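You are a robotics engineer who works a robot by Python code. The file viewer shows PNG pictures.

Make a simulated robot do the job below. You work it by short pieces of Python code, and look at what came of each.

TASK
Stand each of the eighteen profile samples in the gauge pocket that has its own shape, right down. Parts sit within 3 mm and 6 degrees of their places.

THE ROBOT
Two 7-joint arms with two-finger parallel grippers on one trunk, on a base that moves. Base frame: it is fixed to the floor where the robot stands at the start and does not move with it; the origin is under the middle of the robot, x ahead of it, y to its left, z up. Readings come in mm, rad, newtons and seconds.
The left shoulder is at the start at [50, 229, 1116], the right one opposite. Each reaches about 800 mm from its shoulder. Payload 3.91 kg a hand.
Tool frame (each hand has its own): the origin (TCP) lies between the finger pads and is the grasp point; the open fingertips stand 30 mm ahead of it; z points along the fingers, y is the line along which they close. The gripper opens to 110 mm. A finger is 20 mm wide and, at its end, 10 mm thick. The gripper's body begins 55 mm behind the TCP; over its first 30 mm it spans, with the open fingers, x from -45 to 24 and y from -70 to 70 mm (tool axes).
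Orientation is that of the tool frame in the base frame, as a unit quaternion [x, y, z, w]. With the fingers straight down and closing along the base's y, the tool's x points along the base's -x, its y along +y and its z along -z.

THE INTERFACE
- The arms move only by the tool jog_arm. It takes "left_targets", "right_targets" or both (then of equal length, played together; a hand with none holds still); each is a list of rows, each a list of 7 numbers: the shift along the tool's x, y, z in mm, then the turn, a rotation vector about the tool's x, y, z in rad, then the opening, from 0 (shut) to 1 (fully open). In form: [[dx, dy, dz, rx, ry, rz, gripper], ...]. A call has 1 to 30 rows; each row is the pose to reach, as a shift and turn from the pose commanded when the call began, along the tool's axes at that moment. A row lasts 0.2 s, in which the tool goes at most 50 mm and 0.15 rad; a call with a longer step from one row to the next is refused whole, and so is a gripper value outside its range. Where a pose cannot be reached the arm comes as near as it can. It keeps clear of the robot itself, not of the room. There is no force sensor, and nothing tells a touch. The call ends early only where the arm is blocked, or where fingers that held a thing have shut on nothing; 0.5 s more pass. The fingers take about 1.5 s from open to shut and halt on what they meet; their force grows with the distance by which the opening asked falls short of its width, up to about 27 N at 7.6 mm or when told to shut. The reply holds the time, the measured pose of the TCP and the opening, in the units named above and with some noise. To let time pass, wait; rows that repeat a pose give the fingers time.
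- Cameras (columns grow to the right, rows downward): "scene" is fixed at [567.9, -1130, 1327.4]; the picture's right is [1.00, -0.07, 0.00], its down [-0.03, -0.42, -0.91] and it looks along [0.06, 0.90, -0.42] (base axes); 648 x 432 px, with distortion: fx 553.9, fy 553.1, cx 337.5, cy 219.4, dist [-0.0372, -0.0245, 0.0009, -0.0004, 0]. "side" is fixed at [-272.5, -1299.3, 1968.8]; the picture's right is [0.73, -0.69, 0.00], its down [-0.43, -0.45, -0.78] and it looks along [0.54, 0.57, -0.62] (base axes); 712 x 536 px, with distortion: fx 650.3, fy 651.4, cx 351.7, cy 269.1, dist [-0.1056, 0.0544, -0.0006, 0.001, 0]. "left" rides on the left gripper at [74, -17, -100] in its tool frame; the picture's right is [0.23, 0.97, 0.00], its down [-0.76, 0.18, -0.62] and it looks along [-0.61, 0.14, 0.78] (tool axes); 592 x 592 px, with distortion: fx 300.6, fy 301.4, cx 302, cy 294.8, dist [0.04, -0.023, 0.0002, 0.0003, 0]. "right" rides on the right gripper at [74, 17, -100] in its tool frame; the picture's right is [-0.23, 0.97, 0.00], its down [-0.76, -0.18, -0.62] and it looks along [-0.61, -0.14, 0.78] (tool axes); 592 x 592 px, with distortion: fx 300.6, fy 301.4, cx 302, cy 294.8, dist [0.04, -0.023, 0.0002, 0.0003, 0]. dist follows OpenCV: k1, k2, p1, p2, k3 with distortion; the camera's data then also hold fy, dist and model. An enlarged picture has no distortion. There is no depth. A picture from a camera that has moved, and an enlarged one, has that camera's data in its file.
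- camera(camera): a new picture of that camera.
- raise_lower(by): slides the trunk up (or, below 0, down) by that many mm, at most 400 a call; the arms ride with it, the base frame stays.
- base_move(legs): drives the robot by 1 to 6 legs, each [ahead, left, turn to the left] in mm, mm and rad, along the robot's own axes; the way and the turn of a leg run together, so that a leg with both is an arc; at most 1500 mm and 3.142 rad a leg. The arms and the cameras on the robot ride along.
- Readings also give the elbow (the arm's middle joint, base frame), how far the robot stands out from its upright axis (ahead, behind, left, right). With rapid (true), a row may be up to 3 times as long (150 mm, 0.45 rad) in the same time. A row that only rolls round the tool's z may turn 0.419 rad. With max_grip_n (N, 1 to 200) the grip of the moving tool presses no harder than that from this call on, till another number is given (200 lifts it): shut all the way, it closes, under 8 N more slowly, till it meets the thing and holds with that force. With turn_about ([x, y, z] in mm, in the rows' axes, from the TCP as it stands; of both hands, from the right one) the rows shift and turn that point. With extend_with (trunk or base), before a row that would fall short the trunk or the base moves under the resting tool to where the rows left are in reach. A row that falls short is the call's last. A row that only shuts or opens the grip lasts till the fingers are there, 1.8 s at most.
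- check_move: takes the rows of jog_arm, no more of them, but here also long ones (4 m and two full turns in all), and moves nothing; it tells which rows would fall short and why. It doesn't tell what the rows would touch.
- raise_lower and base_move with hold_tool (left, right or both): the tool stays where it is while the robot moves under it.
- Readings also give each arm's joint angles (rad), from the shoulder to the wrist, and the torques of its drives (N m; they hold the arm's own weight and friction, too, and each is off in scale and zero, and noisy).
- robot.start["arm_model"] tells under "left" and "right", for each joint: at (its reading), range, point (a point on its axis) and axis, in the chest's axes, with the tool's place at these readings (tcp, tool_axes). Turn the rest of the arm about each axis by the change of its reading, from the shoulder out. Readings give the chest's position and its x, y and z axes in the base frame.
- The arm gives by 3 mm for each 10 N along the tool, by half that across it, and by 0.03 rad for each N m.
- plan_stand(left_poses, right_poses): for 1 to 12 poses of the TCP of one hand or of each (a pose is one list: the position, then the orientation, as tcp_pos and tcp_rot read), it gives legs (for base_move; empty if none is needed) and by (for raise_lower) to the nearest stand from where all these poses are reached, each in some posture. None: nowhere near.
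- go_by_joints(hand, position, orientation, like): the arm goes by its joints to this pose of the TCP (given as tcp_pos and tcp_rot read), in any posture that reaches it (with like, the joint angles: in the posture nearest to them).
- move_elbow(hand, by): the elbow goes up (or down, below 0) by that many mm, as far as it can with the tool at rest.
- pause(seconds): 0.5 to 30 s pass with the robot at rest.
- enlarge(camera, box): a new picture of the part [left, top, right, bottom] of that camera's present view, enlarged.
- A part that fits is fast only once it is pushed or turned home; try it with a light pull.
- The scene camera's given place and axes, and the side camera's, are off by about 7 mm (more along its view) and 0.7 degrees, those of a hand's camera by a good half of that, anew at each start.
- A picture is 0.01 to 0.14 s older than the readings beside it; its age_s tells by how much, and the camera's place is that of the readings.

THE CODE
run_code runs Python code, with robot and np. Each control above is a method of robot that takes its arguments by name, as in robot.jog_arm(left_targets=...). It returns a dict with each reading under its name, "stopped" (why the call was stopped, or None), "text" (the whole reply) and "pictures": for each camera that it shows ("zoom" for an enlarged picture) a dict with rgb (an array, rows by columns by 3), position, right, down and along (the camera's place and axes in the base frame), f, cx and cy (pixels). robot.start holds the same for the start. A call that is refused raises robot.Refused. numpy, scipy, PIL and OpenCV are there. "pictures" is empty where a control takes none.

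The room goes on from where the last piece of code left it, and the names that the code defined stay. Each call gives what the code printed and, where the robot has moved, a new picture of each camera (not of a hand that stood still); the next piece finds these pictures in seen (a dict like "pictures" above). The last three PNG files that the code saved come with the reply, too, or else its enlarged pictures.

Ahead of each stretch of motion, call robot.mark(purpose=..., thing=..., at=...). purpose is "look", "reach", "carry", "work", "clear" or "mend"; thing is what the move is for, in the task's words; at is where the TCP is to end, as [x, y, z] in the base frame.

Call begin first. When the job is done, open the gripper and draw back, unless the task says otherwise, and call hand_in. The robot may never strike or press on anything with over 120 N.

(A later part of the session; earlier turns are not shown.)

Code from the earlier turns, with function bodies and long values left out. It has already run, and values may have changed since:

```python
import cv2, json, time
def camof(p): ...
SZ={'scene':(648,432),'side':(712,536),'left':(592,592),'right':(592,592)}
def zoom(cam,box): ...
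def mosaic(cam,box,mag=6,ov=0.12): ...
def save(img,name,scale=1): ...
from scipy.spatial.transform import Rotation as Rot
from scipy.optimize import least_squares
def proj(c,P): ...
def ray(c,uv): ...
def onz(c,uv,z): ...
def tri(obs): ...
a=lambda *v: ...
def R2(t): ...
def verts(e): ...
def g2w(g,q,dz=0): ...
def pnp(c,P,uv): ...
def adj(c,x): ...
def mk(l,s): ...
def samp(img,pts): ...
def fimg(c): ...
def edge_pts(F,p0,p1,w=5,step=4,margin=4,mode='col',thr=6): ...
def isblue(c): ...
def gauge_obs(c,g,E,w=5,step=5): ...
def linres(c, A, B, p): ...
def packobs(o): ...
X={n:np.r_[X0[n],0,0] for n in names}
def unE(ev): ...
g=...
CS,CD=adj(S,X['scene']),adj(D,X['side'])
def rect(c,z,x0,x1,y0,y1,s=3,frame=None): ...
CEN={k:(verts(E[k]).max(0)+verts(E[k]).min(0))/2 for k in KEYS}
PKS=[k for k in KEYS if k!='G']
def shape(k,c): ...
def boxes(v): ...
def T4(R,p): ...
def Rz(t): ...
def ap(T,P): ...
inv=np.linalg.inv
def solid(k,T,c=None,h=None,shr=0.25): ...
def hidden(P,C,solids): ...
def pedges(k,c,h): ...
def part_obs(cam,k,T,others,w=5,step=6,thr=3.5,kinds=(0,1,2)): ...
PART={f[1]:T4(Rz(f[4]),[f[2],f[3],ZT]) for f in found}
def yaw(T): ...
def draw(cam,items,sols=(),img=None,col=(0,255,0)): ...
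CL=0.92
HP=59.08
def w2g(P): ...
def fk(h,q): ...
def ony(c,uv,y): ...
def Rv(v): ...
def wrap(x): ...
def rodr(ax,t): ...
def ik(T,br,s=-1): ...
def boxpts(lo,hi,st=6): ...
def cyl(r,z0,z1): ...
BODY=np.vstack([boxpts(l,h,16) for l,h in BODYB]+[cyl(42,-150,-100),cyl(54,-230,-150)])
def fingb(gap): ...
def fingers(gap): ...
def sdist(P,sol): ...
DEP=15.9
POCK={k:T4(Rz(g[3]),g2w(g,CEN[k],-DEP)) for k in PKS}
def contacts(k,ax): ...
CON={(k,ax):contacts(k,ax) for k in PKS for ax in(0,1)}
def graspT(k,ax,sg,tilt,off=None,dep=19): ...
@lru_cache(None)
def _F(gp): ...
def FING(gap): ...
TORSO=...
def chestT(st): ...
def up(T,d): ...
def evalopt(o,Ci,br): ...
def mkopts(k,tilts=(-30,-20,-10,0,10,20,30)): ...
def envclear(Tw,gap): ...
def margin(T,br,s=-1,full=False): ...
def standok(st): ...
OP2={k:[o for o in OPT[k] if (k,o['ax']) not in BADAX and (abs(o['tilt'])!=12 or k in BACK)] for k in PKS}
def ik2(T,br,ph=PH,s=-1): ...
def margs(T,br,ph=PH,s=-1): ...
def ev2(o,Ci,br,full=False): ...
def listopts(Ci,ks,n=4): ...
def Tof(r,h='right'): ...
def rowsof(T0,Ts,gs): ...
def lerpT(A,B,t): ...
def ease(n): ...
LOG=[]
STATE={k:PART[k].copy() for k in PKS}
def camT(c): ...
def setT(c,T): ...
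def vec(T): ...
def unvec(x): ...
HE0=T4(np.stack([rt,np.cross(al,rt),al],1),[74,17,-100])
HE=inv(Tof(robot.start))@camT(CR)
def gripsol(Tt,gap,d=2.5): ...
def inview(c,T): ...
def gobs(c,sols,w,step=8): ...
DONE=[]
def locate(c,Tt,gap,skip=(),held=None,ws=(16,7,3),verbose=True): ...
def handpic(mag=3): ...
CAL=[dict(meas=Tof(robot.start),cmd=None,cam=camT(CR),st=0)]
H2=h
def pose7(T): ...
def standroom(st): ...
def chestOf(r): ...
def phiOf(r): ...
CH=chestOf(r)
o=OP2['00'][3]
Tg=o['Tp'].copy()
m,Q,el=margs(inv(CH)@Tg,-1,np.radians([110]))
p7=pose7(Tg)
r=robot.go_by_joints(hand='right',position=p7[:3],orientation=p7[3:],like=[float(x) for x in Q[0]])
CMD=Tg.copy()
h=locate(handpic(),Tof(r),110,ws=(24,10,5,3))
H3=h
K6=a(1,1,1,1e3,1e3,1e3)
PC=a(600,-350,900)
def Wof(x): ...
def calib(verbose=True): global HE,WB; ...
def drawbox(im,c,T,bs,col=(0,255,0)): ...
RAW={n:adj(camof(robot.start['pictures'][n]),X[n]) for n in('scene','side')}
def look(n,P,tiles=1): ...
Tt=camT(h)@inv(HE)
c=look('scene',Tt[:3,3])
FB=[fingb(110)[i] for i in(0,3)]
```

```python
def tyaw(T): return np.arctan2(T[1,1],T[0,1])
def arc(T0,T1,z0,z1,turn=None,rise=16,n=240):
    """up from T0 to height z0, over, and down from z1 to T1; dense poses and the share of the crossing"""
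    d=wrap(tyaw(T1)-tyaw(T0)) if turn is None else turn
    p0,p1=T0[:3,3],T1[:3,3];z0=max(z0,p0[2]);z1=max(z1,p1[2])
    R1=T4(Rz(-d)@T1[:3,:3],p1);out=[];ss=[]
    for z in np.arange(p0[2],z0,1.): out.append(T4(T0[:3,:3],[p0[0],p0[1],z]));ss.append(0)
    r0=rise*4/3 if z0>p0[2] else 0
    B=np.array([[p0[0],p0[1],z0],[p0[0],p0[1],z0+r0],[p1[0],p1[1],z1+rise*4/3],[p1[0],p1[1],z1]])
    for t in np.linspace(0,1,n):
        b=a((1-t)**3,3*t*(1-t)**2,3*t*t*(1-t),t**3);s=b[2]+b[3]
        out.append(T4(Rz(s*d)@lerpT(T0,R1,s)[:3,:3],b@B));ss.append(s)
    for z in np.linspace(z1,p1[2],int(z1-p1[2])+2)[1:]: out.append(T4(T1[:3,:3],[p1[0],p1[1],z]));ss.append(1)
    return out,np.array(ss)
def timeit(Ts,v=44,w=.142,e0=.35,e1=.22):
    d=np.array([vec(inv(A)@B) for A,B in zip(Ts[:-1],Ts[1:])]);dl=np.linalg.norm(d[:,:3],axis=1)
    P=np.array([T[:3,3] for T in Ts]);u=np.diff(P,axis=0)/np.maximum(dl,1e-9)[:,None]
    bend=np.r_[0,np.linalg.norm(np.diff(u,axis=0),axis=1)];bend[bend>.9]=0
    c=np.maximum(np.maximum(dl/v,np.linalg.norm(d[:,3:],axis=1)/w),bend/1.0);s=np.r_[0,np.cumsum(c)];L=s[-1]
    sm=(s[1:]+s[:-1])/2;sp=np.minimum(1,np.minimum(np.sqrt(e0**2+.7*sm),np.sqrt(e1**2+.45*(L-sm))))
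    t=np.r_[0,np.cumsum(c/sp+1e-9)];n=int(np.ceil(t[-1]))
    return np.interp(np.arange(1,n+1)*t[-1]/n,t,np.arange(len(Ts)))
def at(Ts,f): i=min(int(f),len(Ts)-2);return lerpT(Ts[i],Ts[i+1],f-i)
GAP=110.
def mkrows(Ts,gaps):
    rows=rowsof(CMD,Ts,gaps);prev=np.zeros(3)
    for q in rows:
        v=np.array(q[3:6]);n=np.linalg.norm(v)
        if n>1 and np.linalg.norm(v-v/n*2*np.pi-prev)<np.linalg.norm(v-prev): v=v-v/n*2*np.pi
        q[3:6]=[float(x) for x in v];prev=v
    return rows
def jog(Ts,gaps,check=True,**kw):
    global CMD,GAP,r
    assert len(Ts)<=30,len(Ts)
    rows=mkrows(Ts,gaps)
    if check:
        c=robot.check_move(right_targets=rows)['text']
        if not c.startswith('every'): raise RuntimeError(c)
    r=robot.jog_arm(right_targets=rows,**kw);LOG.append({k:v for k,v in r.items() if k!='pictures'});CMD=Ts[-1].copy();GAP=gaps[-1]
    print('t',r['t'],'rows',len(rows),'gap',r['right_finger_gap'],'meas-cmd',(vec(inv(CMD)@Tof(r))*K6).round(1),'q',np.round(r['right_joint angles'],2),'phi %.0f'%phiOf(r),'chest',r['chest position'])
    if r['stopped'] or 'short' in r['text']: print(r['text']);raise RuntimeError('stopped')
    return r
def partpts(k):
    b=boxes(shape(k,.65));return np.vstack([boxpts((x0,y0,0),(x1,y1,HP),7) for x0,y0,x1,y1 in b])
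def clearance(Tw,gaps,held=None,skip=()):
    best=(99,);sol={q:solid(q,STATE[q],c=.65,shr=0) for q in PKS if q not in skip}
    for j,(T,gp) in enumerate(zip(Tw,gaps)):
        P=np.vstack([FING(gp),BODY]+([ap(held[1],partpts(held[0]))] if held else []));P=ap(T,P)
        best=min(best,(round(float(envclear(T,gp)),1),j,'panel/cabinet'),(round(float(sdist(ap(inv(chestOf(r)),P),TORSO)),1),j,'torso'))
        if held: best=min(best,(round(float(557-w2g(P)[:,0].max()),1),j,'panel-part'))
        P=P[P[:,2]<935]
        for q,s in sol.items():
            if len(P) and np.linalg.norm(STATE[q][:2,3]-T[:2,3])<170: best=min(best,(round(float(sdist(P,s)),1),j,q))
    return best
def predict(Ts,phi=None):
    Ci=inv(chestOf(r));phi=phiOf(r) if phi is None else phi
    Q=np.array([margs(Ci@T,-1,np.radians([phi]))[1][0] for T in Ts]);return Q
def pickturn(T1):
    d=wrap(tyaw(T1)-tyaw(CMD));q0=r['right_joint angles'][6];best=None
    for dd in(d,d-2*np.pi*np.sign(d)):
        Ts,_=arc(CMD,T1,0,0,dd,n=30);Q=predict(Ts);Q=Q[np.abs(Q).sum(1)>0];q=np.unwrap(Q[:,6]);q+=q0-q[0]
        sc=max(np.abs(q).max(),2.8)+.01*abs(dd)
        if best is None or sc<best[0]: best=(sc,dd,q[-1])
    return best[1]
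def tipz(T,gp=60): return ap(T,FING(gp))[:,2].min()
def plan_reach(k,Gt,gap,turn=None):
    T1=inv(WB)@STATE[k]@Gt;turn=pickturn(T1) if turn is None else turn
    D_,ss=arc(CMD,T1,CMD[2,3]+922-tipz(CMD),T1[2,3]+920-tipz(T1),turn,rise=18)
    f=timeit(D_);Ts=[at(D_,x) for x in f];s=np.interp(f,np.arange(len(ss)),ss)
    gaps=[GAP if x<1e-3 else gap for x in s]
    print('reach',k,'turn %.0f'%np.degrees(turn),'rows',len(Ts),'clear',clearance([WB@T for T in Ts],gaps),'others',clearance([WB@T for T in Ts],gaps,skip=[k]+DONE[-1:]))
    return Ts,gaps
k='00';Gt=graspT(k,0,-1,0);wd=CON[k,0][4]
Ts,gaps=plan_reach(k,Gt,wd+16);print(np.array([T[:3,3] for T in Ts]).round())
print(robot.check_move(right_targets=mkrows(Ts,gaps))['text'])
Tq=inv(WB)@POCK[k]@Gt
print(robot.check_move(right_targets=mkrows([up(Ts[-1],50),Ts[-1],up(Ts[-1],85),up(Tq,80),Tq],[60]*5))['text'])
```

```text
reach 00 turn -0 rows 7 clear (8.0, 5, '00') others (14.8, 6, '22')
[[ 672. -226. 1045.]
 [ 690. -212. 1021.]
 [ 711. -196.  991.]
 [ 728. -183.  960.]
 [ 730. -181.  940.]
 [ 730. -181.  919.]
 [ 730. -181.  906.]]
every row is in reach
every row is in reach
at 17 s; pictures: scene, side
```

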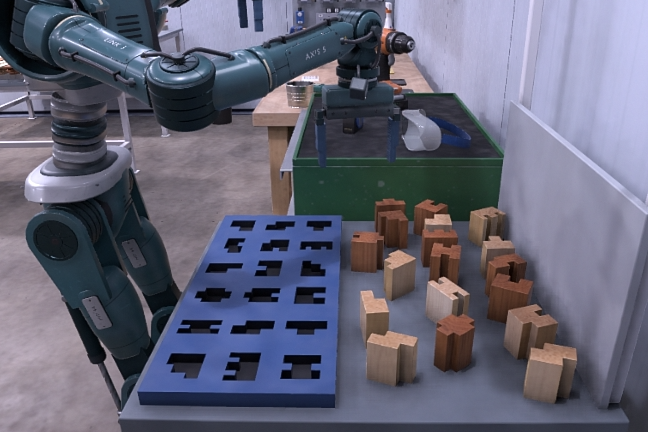

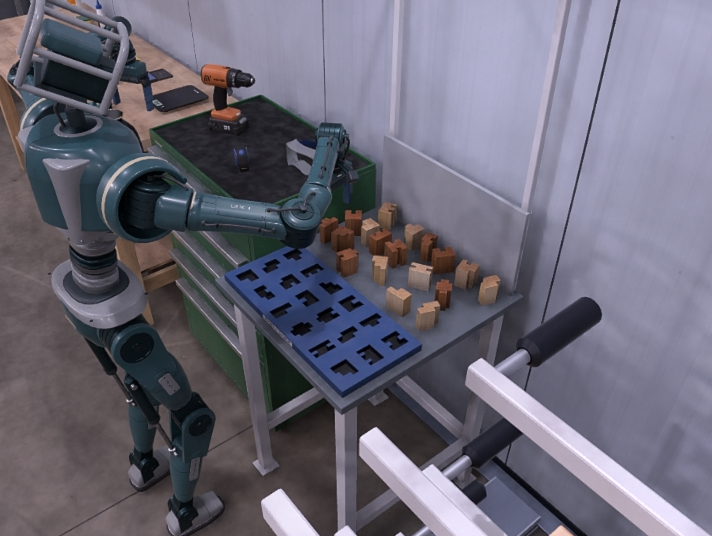

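```python
def timeit(Ts,v=44,w=.142,e0=.35,e1=.25,ss=None,vend=27):
    d=np.array([vec(inv(A)@B) for A,B in zip(Ts[:-1],Ts[1:])]);dl=np.linalg.norm(d[:,:3],axis=1)
    P=np.array([T[:3,3] for T in Ts]);u=np.diff(P,axis=0)/np.maximum(dl,1e-9)[:,None]
    bend=np.r_[0,np.linalg.norm(np.diff(u,axis=0),axis=1)];bend[bend>.9]=0
    hd=np.linalg.norm(P[1:,:2]-P[-1,:2],axis=1);vv=np.interp(hd,[0,60],[vend,v])
    c=np.maximum(np.maximum(dl/vv,np.linalg.norm(d[:,3:],axis=1)/w),bend/1.2);s=np.r_[0,np.cumsum(c)];L=s[-1]
    sm=(s[1:]+s[:-1])/2;sp=np.minimum(1,np.minimum(np.sqrt(e0**2+.8*sm),np.sqrt(e1**2+.7*(L-sm))))
    t=np.r_[0,np.cumsum(c/sp+1e-9)];n=int(np.ceil(t[-1]))
    return np.interp(np.arange(1,n+1)*t[-1]/n,t,np.arange(len(Ts)))
def plan_reach(k,Gt,gap,turn=None):
    T1=inv(WB)@STATE[k]@Gt;turn=pickturn(T1) if turn is None else turn
    D_,ss=arc(CMD,T1,CMD[2,3]+922-tipz(CMD),T1[2,3]+926-tipz(T1),turn,rise=18)
    f=timeit(D_);Ts=[at(D_,x) for x in f];s=np.interp(f,np.arange(len(ss)),ss)
    gaps=[GAP if x<2e-2 else gap for x in s]
    print('reach',k,'turn %.0f'%np.degrees(turn),'rows',len(Ts),'clear',clearance([WB@T for T in Ts],gaps),'others',clearance([WB@T for T in Ts],gaps,skip=[k]+DONE[-1:]))
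    return Ts,gaps
NAME={'00':'brown stepped','01':'light E','02':'brown H','10':'light H','11':'flat Z','12':'flat T','20':'cross','21':'tongue-and-groove','22':'deep U','30':'long L','31':'wide U','32':'light stepped','40':'brown notched','41':'light notched','42':'flat E','50':'square L','51':'thick Z','52':'thick T'}
def mark(p,k,T): robot.mark(purpose=p,thing=NAME[k]+' profile sample',at=[round(float(x),1) for x in T[:3,3]])
def where(skip=(),held=None,ws=(18,8,3),add=True,mag=3):
    global h
    h=locate(handpic(mag),WB@lerpT(CMD,Tof(r),.5),r['right_finger_gap'],skip=skip,held=held,ws=ws)
    if add: CAL.append(dict(meas=Tof(r),cmd=CMD.copy(),cam=camT(h),st=STN,q=r['right_joint angles'],ch=chestOf(r)))
    Tt=camT(h)@inv(HE);print('true-cmd (world)',dw(Tt,WB@CMD));return Tt
def dw(A,B): return (np.r_[A[:3,3]-B[:3,3],Rot.from_matrix(A[:3,:3]@B[:3,:3].T).as_rotvec()]*K6).round(2)
STN=1
Ts,gaps=plan_reach(k,Gt,wd+16);mark('reach',k,Ts[-1]);jog(Ts,gaps)
Tt=where();print('vs wanted',vec(inv(STATE[k]@Gt)@Tt)*K6)
save(draw(h,list(STATE.items()),[gripsol(Tt,GAP,0)]),'a.png',.8);H4=h
```

```text
reach 00 turn -0 rows 8 clear (8.0, 5, '00') others (14.8, 7, '22')
t 18.7 rows 8 gap 62.4 meas-cmd [ 0.3  0.1 -1.1 -0.3 -0.4  0.9] q [ 1.13  0.3  -1.18  0.78  1.1  -1.44 -1.28] phi 112 chest [128.3, 12.4, 1264.8]
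locate: gauge pts 58 med 0.16 part pts 619 med 0.92
true-cmd (world) [-0.05  0.22  0.6   3.91 -1.64 -0.55]
vs wanted [-0.224  0.014 -0.6    2.178 -3.632  0.549]
at 19 s; pictures: scene, right, side, a.png
```

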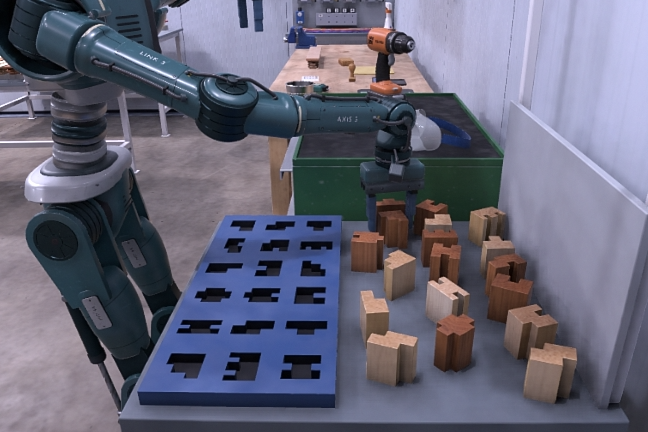

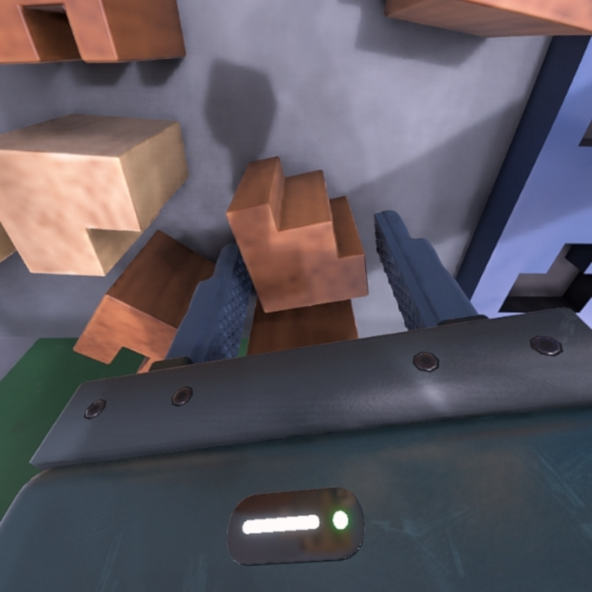

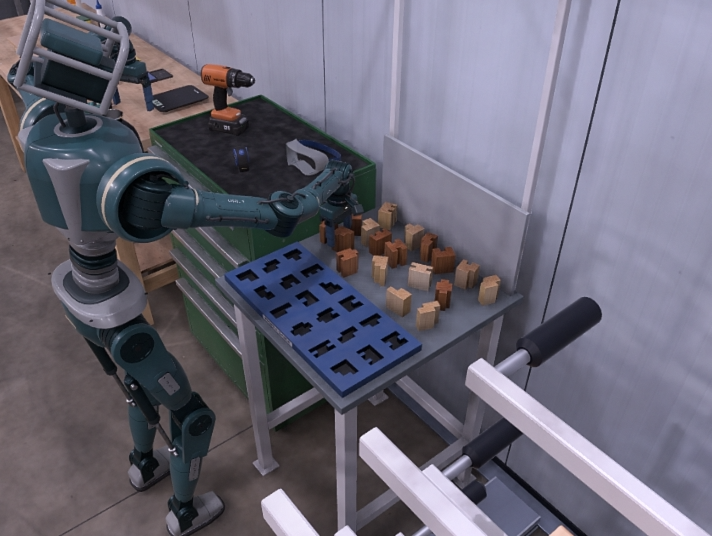

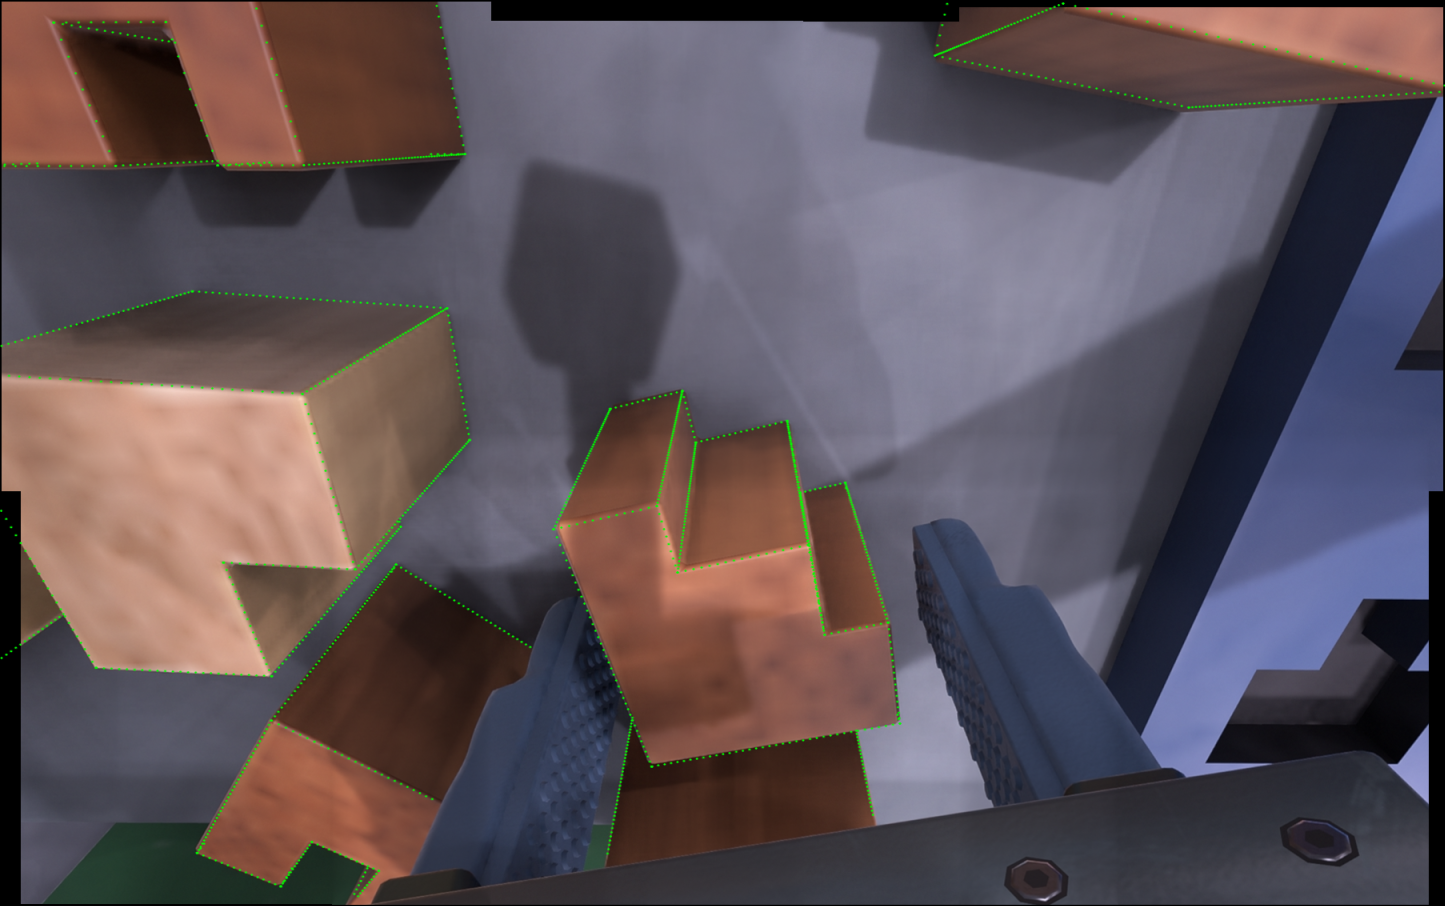

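```python
RHO=1.2
def pedges2(k,Cl,c=None,hh=None,rho=None):
    """edge lines with rounded corners as seen from Cl (part frame); weight per edge"""
    A,B=pedges(k,CL if c is None else c,HP if hh is None else hh);n=len(A)//3;rho=RHO if rho is None else rho
    t=B[:n]-A[:n];t/=np.linalg.norm(t,axis=1)[:,None];no=np.c_[-t[:,1],t[:,0],np.zeros(n)];Z=np.tile([0,0,1.],(n,1))
    cvx=np.r_[np.ones(n,bool),np.cross(np.roll(t,1,0),t)[:,2]<0,np.ones(n,bool)]
    n1=np.vstack([no,no,no]);n2=np.vstack([Z,np.roll(no,1,0),-Z]);v=Cl-A
    f1=(n1*v).sum(1)>0;f2=(n2*v).sum(1)>0;sil=(f1!=f2)&cvx;mid=(n1+n2)/2**.5
    m=np.cross(B-A,v);m/=np.linalg.norm(m,axis=1)[:,None];m*=np.sign((m*mid).sum(1))[:,None]
    o=np.where(sil[:,None],rho*(m-mid),0)
    return A+o,B+o,np.where(sil,1,np.where(f1&f2,np.where(cvx,.45,.15),0))
def part_obs2(cam,k,T,others,w=5,step=6,thr=2.5,kinds=(0,1,2),zmin=None):
    F=fimg(cam);A0_,B0_=pedges(k,CL,HP);Al,Bl,wt=pedges2(k,ap(inv(T),cam['C']));A=ap(T,Al);B=ap(T,Bl);n=len(A)//3
    tt=np.linspace(0,1,41);P=A[:,None]+tt[None,:,None]*(B-A)[:,None]
    V=~hidden(P.reshape(-1,3),cam['C'],[solid(k,T,shr=1.1)]+others).reshape(-1,41)
    if zmin is not None: V&=P[...,2]>zmin
    ids=[];pts=[]
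    for i in range(len(A)):
        if i//n not in kinds or wt[i]==0: continue
        e=np.flatnonzero(np.diff(np.r_[0,V[i].astype(int),0]))
        for j,m in zip(e[::2],e[1::2]-1):
            if m-j>=4:
                p,s,_,_=edge_pts(F,proj(cam,P[i,j]),proj(cam,P[i,m]),w=w,step=step,margin=6,thr=thr)
                if len(p): ids+=[i]*len(p);pts.append(p)
    ids=np.array(ids,int)
    return Al[ids],Bl[ids],(np.concatenate(pts) if pts else np.zeros((0,2))),wt[ids],ids
def near(k,T,d=230): return [solid(q,STATE[q],shr=-1.2) for q in PKS if q!=k and np.linalg.norm(STATE[q][:2,3]-T[:2,3])<d]
def fitpart(k,T,cams,sols,wmm=(2.5,1.2,.6),prior=(3,3,3,.04,.04,.04),zmin=None,verbose=True):
    T0=T.copy();x=np.zeros(6)
    for w in wmm:
        ob=[]
        for c in cams:
            s=((T[:3,3]+[0,0,35]-c['C'])@c['R'][2])/c['f']
            ob.append(part_obs2(c,k,T,sols,w=max(2,int(np.ceil(w/s))),step=max(4,1.2/s),zmin=zmin)+(s,))
        def parts(x):
            Tx=T0@unvec(x);return [linres(c,ap(Tx,A),ap(Tx,B),p)*s for c,(A,B,p,wt,i,s) in zip(cams,ob)]
        W_=np.concatenate([o[3] for o in ob]);sg=max(.12,w/5)
        def res(x):
            e=np.concatenate(parts(x))/sg;e=np.sign(e)*np.sqrt(np.log1p(e*e))
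            return np.r_[e*W_*.35,x/np.array(prior)]
        s=least_squares(res,x,x_scale=[1,1,1,.02,.02,.02]);x=s.x;T=T0@unvec(x)
    sd=np.sqrt(np.diag(inv(s.jac.T@s.jac)))
    if verbose: print('fit',k,[(c['name'],len(e),round(float(np.median(np.abs(e))),2)) for c,e in zip(cams,parts(x)) if len(e)],'sd',(sd*K6).round(2))
    return T
def locate(c,Tt,gap,skip=(),held=None,ws=(16,7,3),verbose=True):
    fimg(c);Tc=Tt@HE
    for w in ws:
        cc=setT(c,Tc);Tt=Tc@inv(HE);gs=[gripsol(Tt,gap)]+([solid(held[0],Tt@held[1],shr=-2)] if held else [])
        ks=[k for k in PKS if k not in skip and inview(cc,STATE[k])]
        so={k:solid(k,STATE[k],shr=-1.) for k in ks}
        A,B,p=gobs(cc,gs+list(so.values()),w);ng=len(p);wt=[np.ones(ng)];bi=[np.full(ng,.35)]
        for k in ks:
            a_,b_,pp,ww,_=part_obs2(cc,k,STATE[k],gs+[so[q] for q in ks if q!=k and np.linalg.norm(STATE[q][:3,3]-STATE[k][:3,3])<200],w=w,step=14,zmin=g[2]+3 if k in DONE else None)
            A=np.vstack([A,ap(STATE[k],a_)]);B=np.vstack([B,ap(STATE[k],b_)]);p=np.vstack([p,pp]);wt.append(ww*.25);bi.append(np.zeros(len(ww)))
        wt=np.concatenate(wt);bi=np.concatenate(bi);Tb=Tt@T4(np.eye(3),[0,0,50]);Hb=inv(Tb)@Tc
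        raw=lambda x:linres(setT(c,Tb@unvec(x)@Hb),A,B,p)-bi
        sg=np.where(np.arange(len(wt))<ng,w/7,w/2.5)
        def res(x):
            e=raw(x)/sg;return np.r_[np.sign(e)*np.sqrt(np.log1p(e*e))*np.minimum(1,wt*3)*.35,x/a(3,3,3,.02,.02,.02)]
        s=least_squares(res,np.zeros(6),x_scale=[1,1,1,.01,.01,.01]);Tc=Tb@unvec(s.x)@Hb
    e=np.abs(raw(s.x))
    if verbose: print('locate: gauge',ng,'%.2f'%(np.median(e[:ng]) if ng else -1),'parts',len(e)-ng,'%.2f'%(np.median(e[ng:]) if len(e)>ng else -1),'sd',(np.sqrt(np.diag(inv(s.jac.T@s.jac)))*K6).round(2))
    return setT(c,Tc)
# corner radius and size from the pictures at hand
for q in('50','42','21','00'):
    cams=[CS,CD,H3];sols=near(q,STATE[q])+[gripsol(camT(H3)@inv(HE),110)]
    T=fitpart(q,STATE[q],cams,sols);print(dw(T,STATE[q]))
    ob=[part_obs2(c,q,T,sols,w=3) for c in cams]
    def res(x):
        Tx=T@unvec(x[:6]);o=[]
        for c,(A,B,p,wt,i) in zip(cams,ob):
            A,B,_=pedges2(q,ap(inv(Tx),c['C']),*x[6:]);o.append(linres(c,ap(Tx,A[i]),ap(Tx,B[i]),p)*wt)
        return np.concatenate(o)
    print('c,h,rho',least_squares(res,np.r_[np.zeros(6),CL,HP,RHO],loss='cauchy',f_scale=.4,x_scale='jac').x[6:])
jog([CMD],[wd-10])
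Tt=where(skip=[k],held=(k,inv(Gt)),add=False)
cs=look('scene',STATE[k][:3,3]+[0,0,30])
Tp=fitpart(k,STATE[k],[h,cs],near(k,STATE[k])+[gripsol(Tt,r['right_finger_gap'],1.5)]);print('part moved',dw(Tp,STATE[k]));HELD=inv(Tt)@Tp;print('in hand',vec(Gt@HELD)*K6)
```

```text
fit 50 [('scene', 116, 0.1), ('side', 124, 0.07), ('right', 291, 0.05)] sd [0.07 0.1  0.09 2.06 1.51 1.91]
[ 0.21  0.21  0.03  2.33 -1.84 -1.2 ]
c,h,rho [ 1.009 59.456  1.528]
fit 42 [('scene', 221, 0.16), ('side', 131, 0.12), ('right', 336, 0.06)] sd [0.06 0.05 0.08 1.25 1.47 1.45]
[ 0.17  0.21 -0.13  3.54 -1.84 -6.69]
c,h,rho [ 1.051 59.308  1.486]
fit 21 [('scene', 357, 0.12), ('side', 230, 0.1), ('right', 214, 0.2)] sd [0.06 0.05 0.06 1.61 1.57 1.87]
[ 0.24  0.45 -0.11  4.12  2.37  4.51]
c,h,rho [ 1.018 59.388  1.148]
fit 00 [('scene', 305, 0.12), ('side', 210, 0.14), ('right', 290, 0.07)] sd [0.07 0.07 0.07 1.7  1.55 1.94]
[  0.02  -0.1   -0.08   1.39  -1.5  -14.34]
c,h,rho [ 1.    59.305  1.725]
t 19.5 rows 1 gap 45.5 meas-cmd [ 0.5  0.3  0.3  1.3 -1.7  0.9] q [ 1.13  0.3  -1.18  0.79  1.1  -1.44 -1.28] phi 112 chest [128.3, 12.4, 1264.8]
locate: gauge 57 0.12 parts 423 0.84 sd [0.05 0.05 0.08 1.   0.95 0.41]
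true-cmd (world) [-0.05 -0.63  0.66  3.41 -2.02 -0.71]
fit 00 [('right', 254, 0.1), ('scene', 237, 0.1)] sd [0.1  0.08 0.08 2.16 2.   3.41]
part moved [-0.51 -0.37  0.    4.36 -0.41 -0.38]
in hand [-0.553  0.142 -0.618  1.172  1.454  0.332]
at 20 s; pictures: scene, right, side, 187_zoom.png, 188_zoom.png, 189_zoom.png
```

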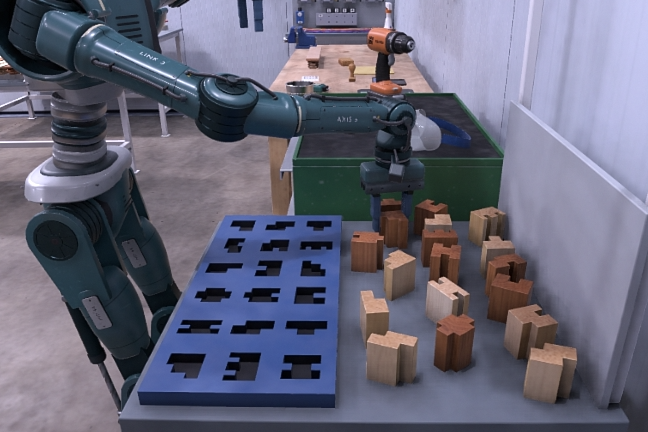

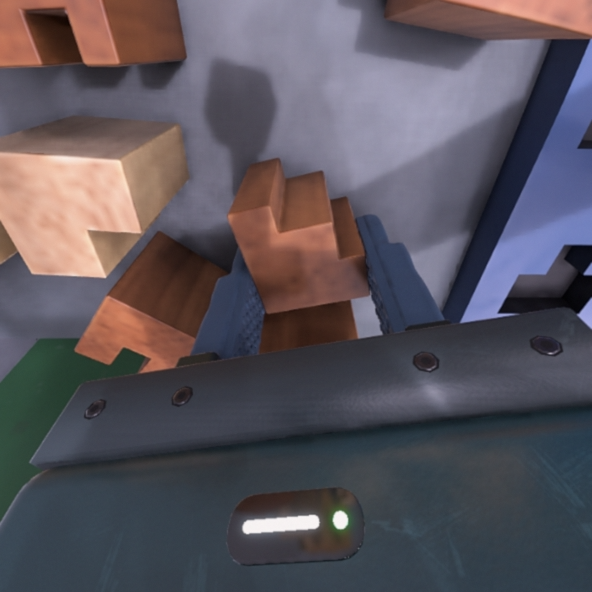

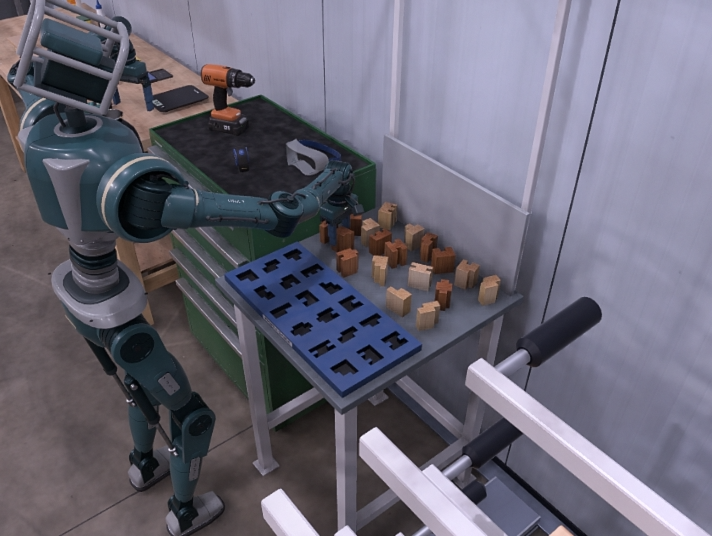

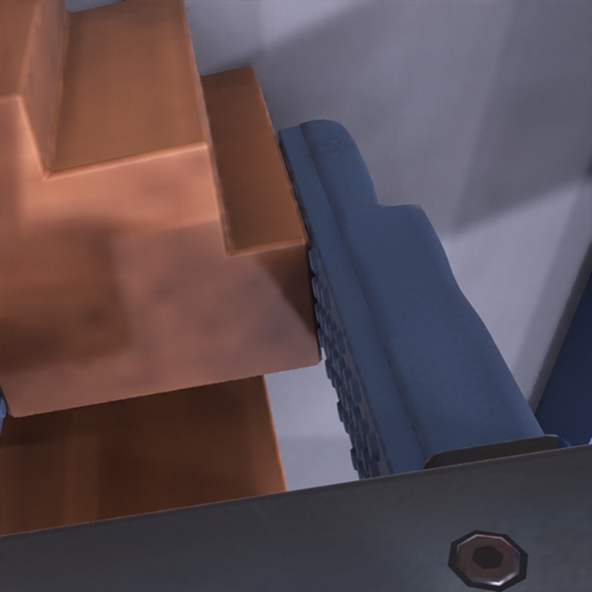

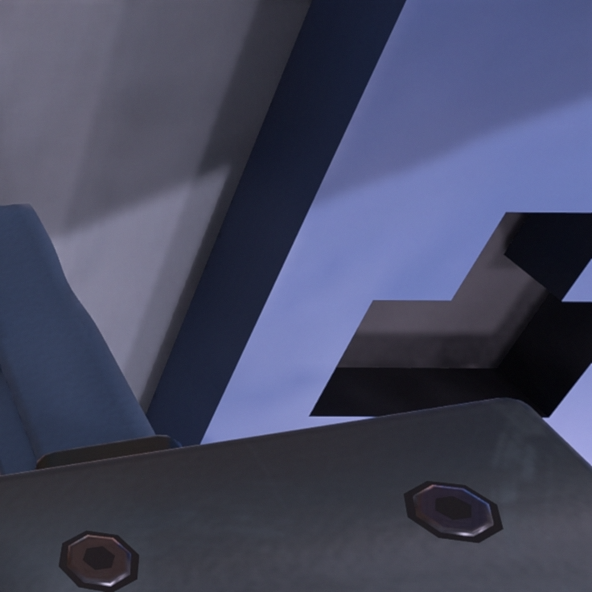

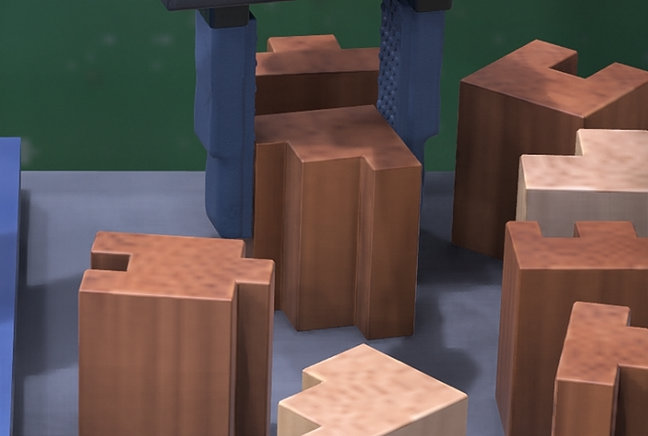

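```python
RHO=1.5;CL=1.02;HP=59.25;ZT=849.75
for q in PKS:
    if q=='00': continue
    T=PART[q].copy();T[2,3]=ZT
    STATE[q]=fitpart(q,T,[CS,CD,H2]+([H3] if inview(H3,T) else []),near(q,T),wmm=(1.2,.6),prior=(1,1,.02,.0002,.0002,.03),verbose=False)
print(np.array([dw(STATE[q],PART[q]) for q in PKS]).std(0))
POCK={q:T4(Rz(g[3]),g2w(g,CEN[q],-DEP+.44)) for q in PKS}
HOV=DEP+4
def goal(k,fl): return POCK[k]@T4(Rz(np.pi*fl),[0,0,0])
def plan_carry(k,fl,turn=None):
    T1=inv(WB)@up(goal(k,fl),HOV)@inv(HELD);turn=pickturn(T1) if turn is None else turn
    zb=(WB@CMD@HELD)[2,3]
    for z0,z1 in sorted([(p,q) for p in(872,885,900,912,922) for q in(888,900,918,926)],key=sum):
        D_,ss=arc(CMD,T1,CMD[2,3]+z0-zb,T1[2,3]+z1-(g[2]+4),turn,rise=20)
        f=timeit(D_);Ts=[at(D_,x) for x in f];Tm=[lerpT(A,B,t) for A,B in zip([CMD]+Ts[:-1],Ts) for t in(.5,1)]
        far=[T for T in Tm if min(np.linalg.norm(T[:2,3]-CMD[:2,3]),np.linalg.norm(T[:2,3]-T1[:2,3]))>2]
        c=clearance([WB@T for T in far],[wd]*len(far),held=(k,HELD),skip=[k])
        if c[0]>=13 or c[2] not in PKS and z0>=912 and z1>=918: break
    print('carry',k,'turn %.0f'%np.degrees(turn),'rows',len(Ts),'z',z0,z1,'clear',c)
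    return Ts
def crop(c,im,P,half=55,size=520):
    u=proj(c,P);s=c['f']/((P-c['C'])@c['R'][2]);z=size/(2*half*s)
    return cv2.warpAffine(im,np.array([[z,0,size/2-z*u[0]],[0,z,size/2-z*u[1]]]),(size,size),flags=cv2.INTER_CUBIC if z>1 else cv2.INTER_AREA)
def armsol():
    T,p,_=fk('right',r['right_joint angles']);p=ap(WB@chestOf(r),p);o=[]
    for A,B,w in((p[1],p[3],70),(p[3],p[5],55)):
        z=(B-A)/np.linalg.norm(B-A);x=np.cross(z,[0,0,1]);x/=np.linalg.norm(x)
        o.append((T4(np.stack([x,np.cross(z,x),z],1),A),np.array([[-w,-w,-w]]),np.array([[w,w,np.linalg.norm(B-A)+w]])))
    return o
def play(k,fl,Tp,z=0):
    """smallest gap between the sample's section at height z and the pocket's walls"""
    v=shape(k,.58);q=ap(inv(goal(k,fl))@Tp,np.c_[v,np.full(len(v),z)])[:,:2]
    return round(float(.58-np.abs(q-v).max()),2)
def measure(k,fl,add=True,pic=True,zmin=None):
    global HELD,Tt,Tp
    Tt=where(skip=[k],held=(k,HELD),add=add);Tp=Tt@HELD
    sols=near(k,Tp)+[gripsol(Tt,r['right_finger_gap'],1.5)];P=Tp[:3,3]+[0,0,28]
    cams=[h]+[look(n,P) for n in('scene','side') if not hidden(P+a([0,0,30],[0,0,-28]),RAW[n]['C'],armsol()).any()]
    Tp=fitpart(k,Tp,cams,sols,zmin=zmin,prior=(1,1,1,.015,.015,.015));Hn=inv(Tt)@Tp;print('slip in hand',(vec(inv(HELD)@Hn)*K6).round(2));HELD=Hn
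    e=vec(inv(POCK[k])@Tp@T4(Rz(np.pi*fl),[0,0,0]))*K6;print('>> off pocket',e.round(2),'play',play(k,fl,Tp))
    if pic: save(np.hstack([crop(c,draw(c,[(k,Tp)],sols),P) for c in cams]),'m.png')
    return e,cams,sols
calib()
Ts=plan_carry(k,0);print(np.array([T[:3,3] for T in Ts]).round())
mark('carry',k,up(Ts[-1],-HOV));jog(Ts,[GAP]*len(Ts))
e,cams,sols=measure(k,0)
for c in cams: print(c['name'],dw(fitpart(k,Tp,[c],sols,wmm=(.6,)),Tp))
```

```text
[0.12  0.162 0.013 0.021 0.012 3.508]
HE [-3.888  1.143  0.69  -3.781  2.904 -0.511] [  73.587   12.914 -100.172] W [1.524 3.829 0.704 0.615 0.409 0.807] rms [0.904 0.529 0.403 0.63  1.067 0.215]
carry 00 turn -13 rows 17 z 912 888 clear (13.8, 3, '21')
[[ 730. -181.  929.]
 [ 730. -181.  967.]
 [ 728. -183.  973.]
 [ 701. -213.  979.]
 [ 673. -244.  980.]
 [ 645. -275.  981.]
 [ 616. -307.  980.]
 [ 588. -338.  979.]
 [ 560. -369.  977.]
 [ 532. -400.  974.]
 [ 504. -432.  971.]
 [ 475. -463.  967.]
 [ 447. -494.  962.]
 [ 423. -521.  956.]
 [ 406. -539.  948.]
 [ 406. -540.  944.]
 [ 406. -540.  933.]]
t 23.5 rows 17 gap 45.5 meas-cmd [ 0.1  0.3 -0.9  0.9 -1.9 -0.1] q [ 0.64  1.75 -1.26  1.76  1.61 -0.94 -1.46] phi 59 chest [128.5, 12.5, 1264.4]
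locate: gauge 388 0.08 parts 35 0.38 sd [0.04 0.06 0.12 0.63 0.91 0.33]
true-cmd (world) [ 0.15  0.63  0.18  1.12 -1.39  1.36]
fit 00 [('right', 224, 0.19), ('scene', 266, 0.1), ('side', 224, 0.23)] sd [0.06 0.07 0.07 1.94 1.44 2.13]
slip in hand [ 0.04  0.14 -0.62  1.88 -3.53 -4.33]
>> off pocket [ 0.22  0.85 19.45  3.12 -4.81 -2.97] play -0.34
fit 00 [('right', 222, 0.07)] sd [0.11 0.09 0.17 2.74 2.28 3.82]
right [ 0.03 -0.17  0.65 -2.64  0.27  2.01]
fit 00 [('scene', 263, 0.07)] sd [0.25 0.65 0.5  3.8  2.02 2.45]
scene [-0.14  0.52 -0.42  1.78 -0.38 -2.22]
fit 00 [('side', 224, 0.17)] sd [0.89 1.18 1.66 4.49 4.31 5.26]
side [-0.25 -0.    0.04  1.95  4.27  6.96]
at 23 s; pictures: scene, right, side, m.png
```

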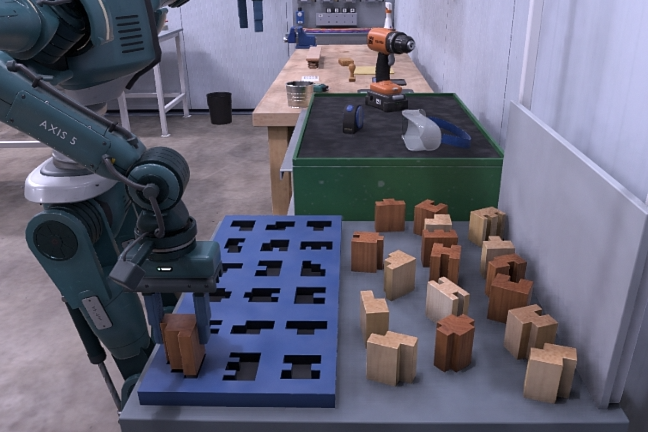

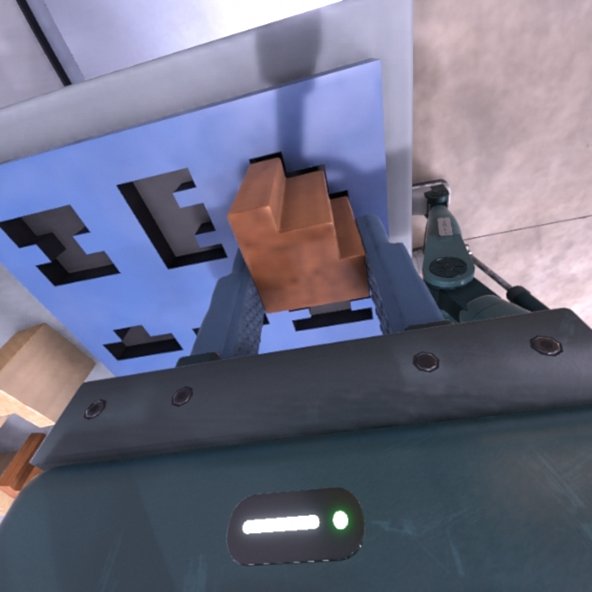

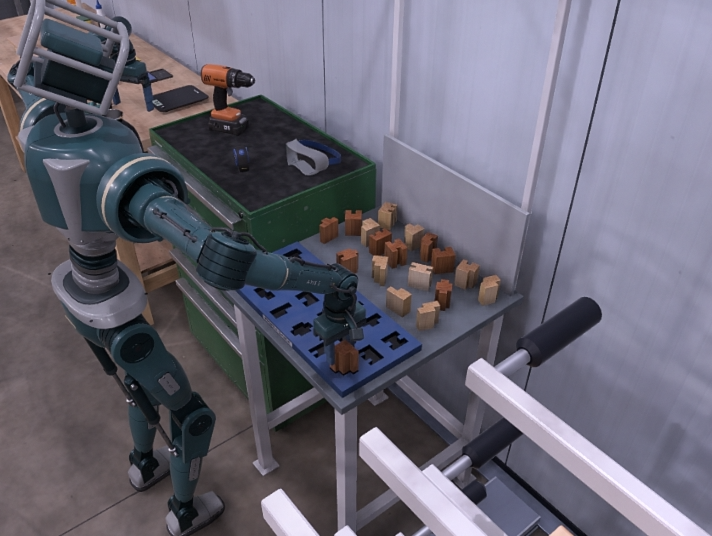

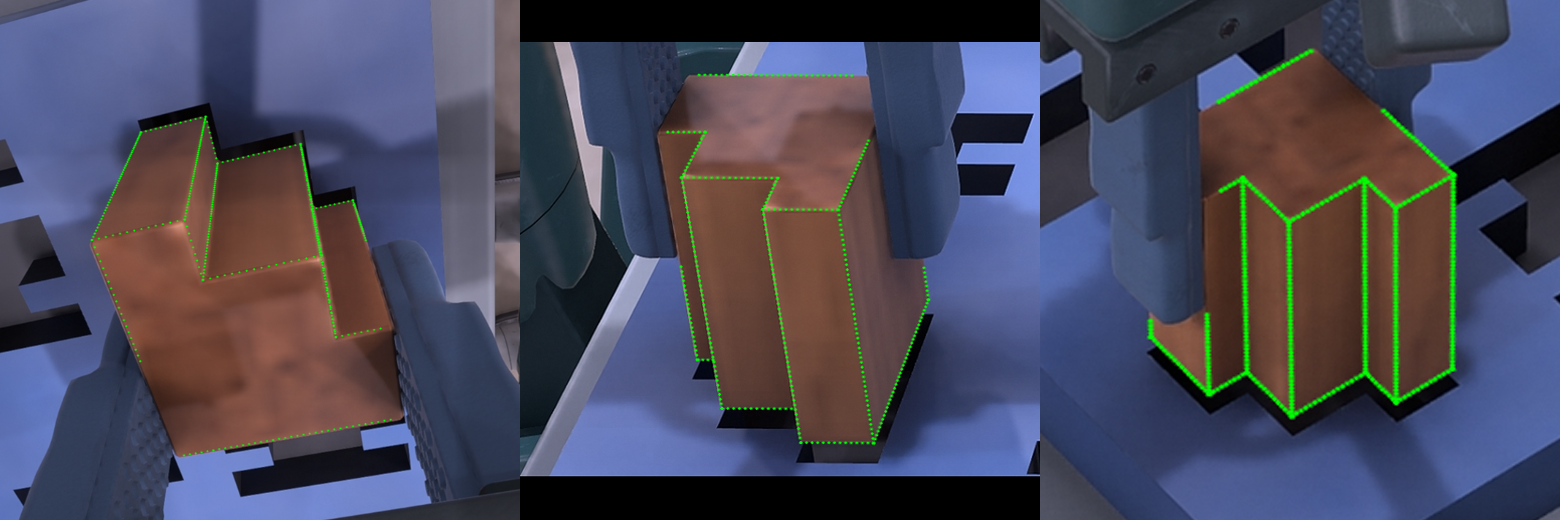

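```python
old=cams;Tt_old=Tt.copy()
e,cams,sols=measure(k,0,add=False);print(dw(Tt,Tt_old))
for c,c0 in zip(cams,old):
    A,B,p=gobs(c,sols+[solid(k,Tp,shr=-2)],3,step=4);e_=linres(c,A,B,p);d=np.abs((B-A)[:,:2]@R2(g[3]));sg=np.sign(((B-A)[:,:2]@R2(g[3])).sum(1))
    print(c['name'],len(p),'mean px',[round(float(np.median((e_*sg)[m&(sg>0)])+np.median((e_*sg)[m&(sg<0)]))/2,2) for m in(d[:,0]>1,d[:,1]>1)],'img diff',np.abs(c['F']-c0['F']).mean())
    A,B,p,wt,i=part_obs2(c,k,Tp,sols,w=4);s=((Tp[:3,3]+[0,0,35]-c['C'])@c['R'][2])/c['f'];e_=linres(c,ap(Tp,A),ap(Tp,B),p)*s
    print([(int(j),float(wt[i==j][0]),round(float(np.median(e_[i==j])),2)) for j in np.unique(i)])
print([robot.camera(camera=n)['pictures'][n]['age_s'] for n in('scene','side','right')])
save(np.hstack([crop(c,c['img'],Tp[:3,3]+[0,0,28],50,800) for c in cams[:2]]),'a.png')
```

```text
locate: gauge 381 0.08 parts 35 0.32 sd [0.04 0.06 0.12 0.61 0.87 0.32]
true-cmd (world) [ 0.15  0.62  0.17  1.17 -1.42  1.38]
fit 00 [('right', 223, 0.17), ('scene', 267, 0.1), ('side', 224, 0.22)] sd [0.06 0.07 0.07 1.94 1.44 2.13]
slip in hand [-0.01 -0.    0.01 -0.06  0.09 -0.19]
>> off pocket [ 0.22  0.85 19.45  3.12 -4.74 -3.14] play -0.34
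[ 0.01 -0.   -0.01  0.05 -0.03  0.02]
right 860 mean px [0.05, 0.03] img diff 2.984611
[(0, 1.0, -0.39), (1, 1.0, -0.44), (2, 0.45, 0.21), (3, 0.45, 0.28), (4, 0.45, 0.08), (5, 1.0, -0.05), (6, 0.45, -0.12), (10, 1.0, 0.05), (11, 0.45, 0.31), (12, 0.15, -0.44), (13, 1.0, 0.11), (15, 1.0, 0.07), (18, 1.0, 0.04), (19, 1.0, 0.14), (20, 1.0, 0.02), (22, 1.0, 0.0)]
scene 173 mean px [-0.32, 0.26] img diff 0.45460406
[(0, 1.0, 0.09), (1, 0.45, 0.11), (2, 0.45, -0.22), (3, 1.0, -0.01), (4, 0.45, -0.24), (5, 1.0, 0.01), (6, 0.45, 0.19), (9, 1.0, -0.06), (10, 0.45, 0.39), (11, 1.0, -0.08), (13, 1.0, -0.06), (15, 1.0, 0.07), (17, 1.0, -0.04), (18, 1.0, 0.12), (20, 1.0, 0.03), (22, 1.0, -0.01)]
side 395 mean px [-0.0, -0.29] img diff 0.44922143
[(0, 1.0, -0.16), (1, 1.0, -0.1), (2, 0.45, -0.07), (3, 0.45, -0.3), (4, 0.45, -0.17), (5, 0.45, -0.08), (6, 0.45, -0.42), (10, 1.0, -0.08), (11, 0.45, 0.49), (12, 0.15, -0.48), (13, 0.45, 0.45), (14, 0.15, -0.33), (15, 0.45, 0.05), (18, 1.0, -0.01), (19, 1.0, -0.14), (20, 1.0, -0.0), (21, 1.0, -0.14), (22, 1.0, -0.05), (23, 1.0, -0.21)]
[0.059, 0.045, 0.017]
at 23 s; pictures: m.png, a.png
```

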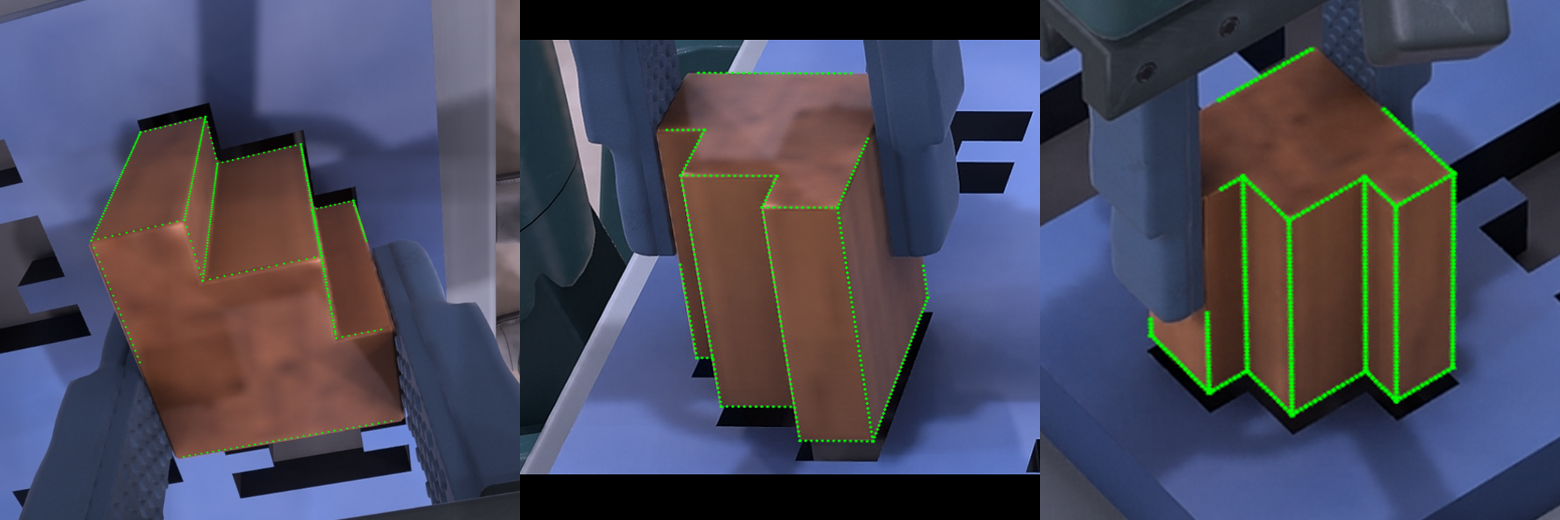

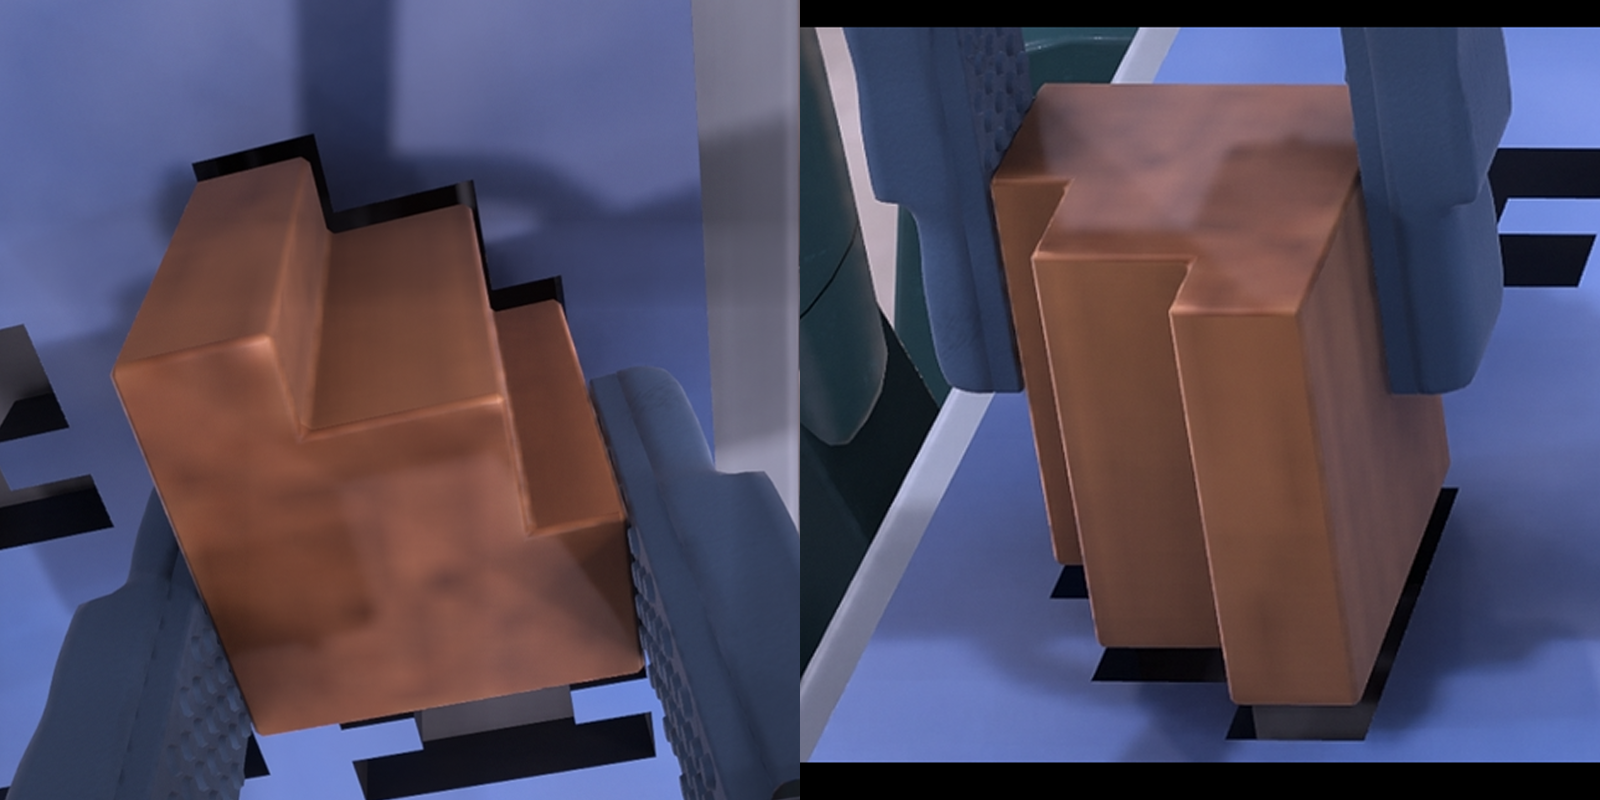

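```python
ob=[part_obs2(c,k,Tp,sols,w=5) for c in cams]
def res(x):
    Tx=Tp@unvec(x[:6]);o=[]
    for c,(A,B,p,wt,i) in zip(cams,ob):
        A,B,_=pedges2(k,ap(inv(Tx),c['C']),*x[6:]);o.append(linres(c,ap(Tx,A[i]),ap(Tx,B[i]),p)*np.where(wt==1,1,.03))
    return np.concatenate(o)
s=least_squares(res,np.r_[np.zeros(6),CL,HP,RHO],loss='soft_l1',f_scale=.5,x_scale='jac');print('c,h,rho',s.x[6:],vec(inv(POCK[k])@Tp@unvec(s.x[:6]))*K6,np.percentile(np.abs(s.fun),[50,80,95]))
Tp=lerpT(Tp,Tp@unvec(s.x[:6]),.5)
def corrected(k,fl,z):
    """command that puts the sample, as just measured, z above its seat"""
    return inv(WB)@up(goal(k,fl),z)@inv(Tp)@WB@CMD
Ts=[corrected(k,0,z) for z in(DEP+2,DEP+.5,DEP-1.5,DEP-4)];print(dw(Ts[0],CMD))
jog(Ts,[GAP]*4)
e,cams,sols=measure(k,0,add=False,zmin=g[2]+1.5)
```

```text
c,h,rho [ 0.861 59.137  1.178] [ 0.23   0.924 19.543 -2.804 -3.056 -2.34 ] [0.162 0.565 1.348]
[-0.11 -0.87 -1.6   0.2   3.9   2.74]
t 24.7 rows 4 gap 45.5 meas-cmd [ 0.1 -0.9 -1.4 -3.7 -1.7  2.7] q [ 0.64  1.73 -1.27  1.73  1.61 -0.94 -1.46] phi 59 chest [128.1, 12.4, 1264.7]
locate: gauge 351 0.07 parts 29 0.65 sd [0.04 0.06 0.12 0.64 0.97 0.34]
true-cmd (world) [ 1.01  0.19 -0.04  1.39  6.41 -1.81]
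fit 00 [('right', 183, 0.14), ('scene', 188, 0.07), ('side', 152, 0.15)] sd [0.09 0.13 0.08 3.17 1.87 2.99]
slip in hand [ 0.18  0.03  0.34 -2.07  0.55 -1.56]
>> off pocket [ 0.58 -0.39 11.99  0.39  7.52 -5.15] play -0.12
at 25 s; pictures: scene, right, side, m.png
```

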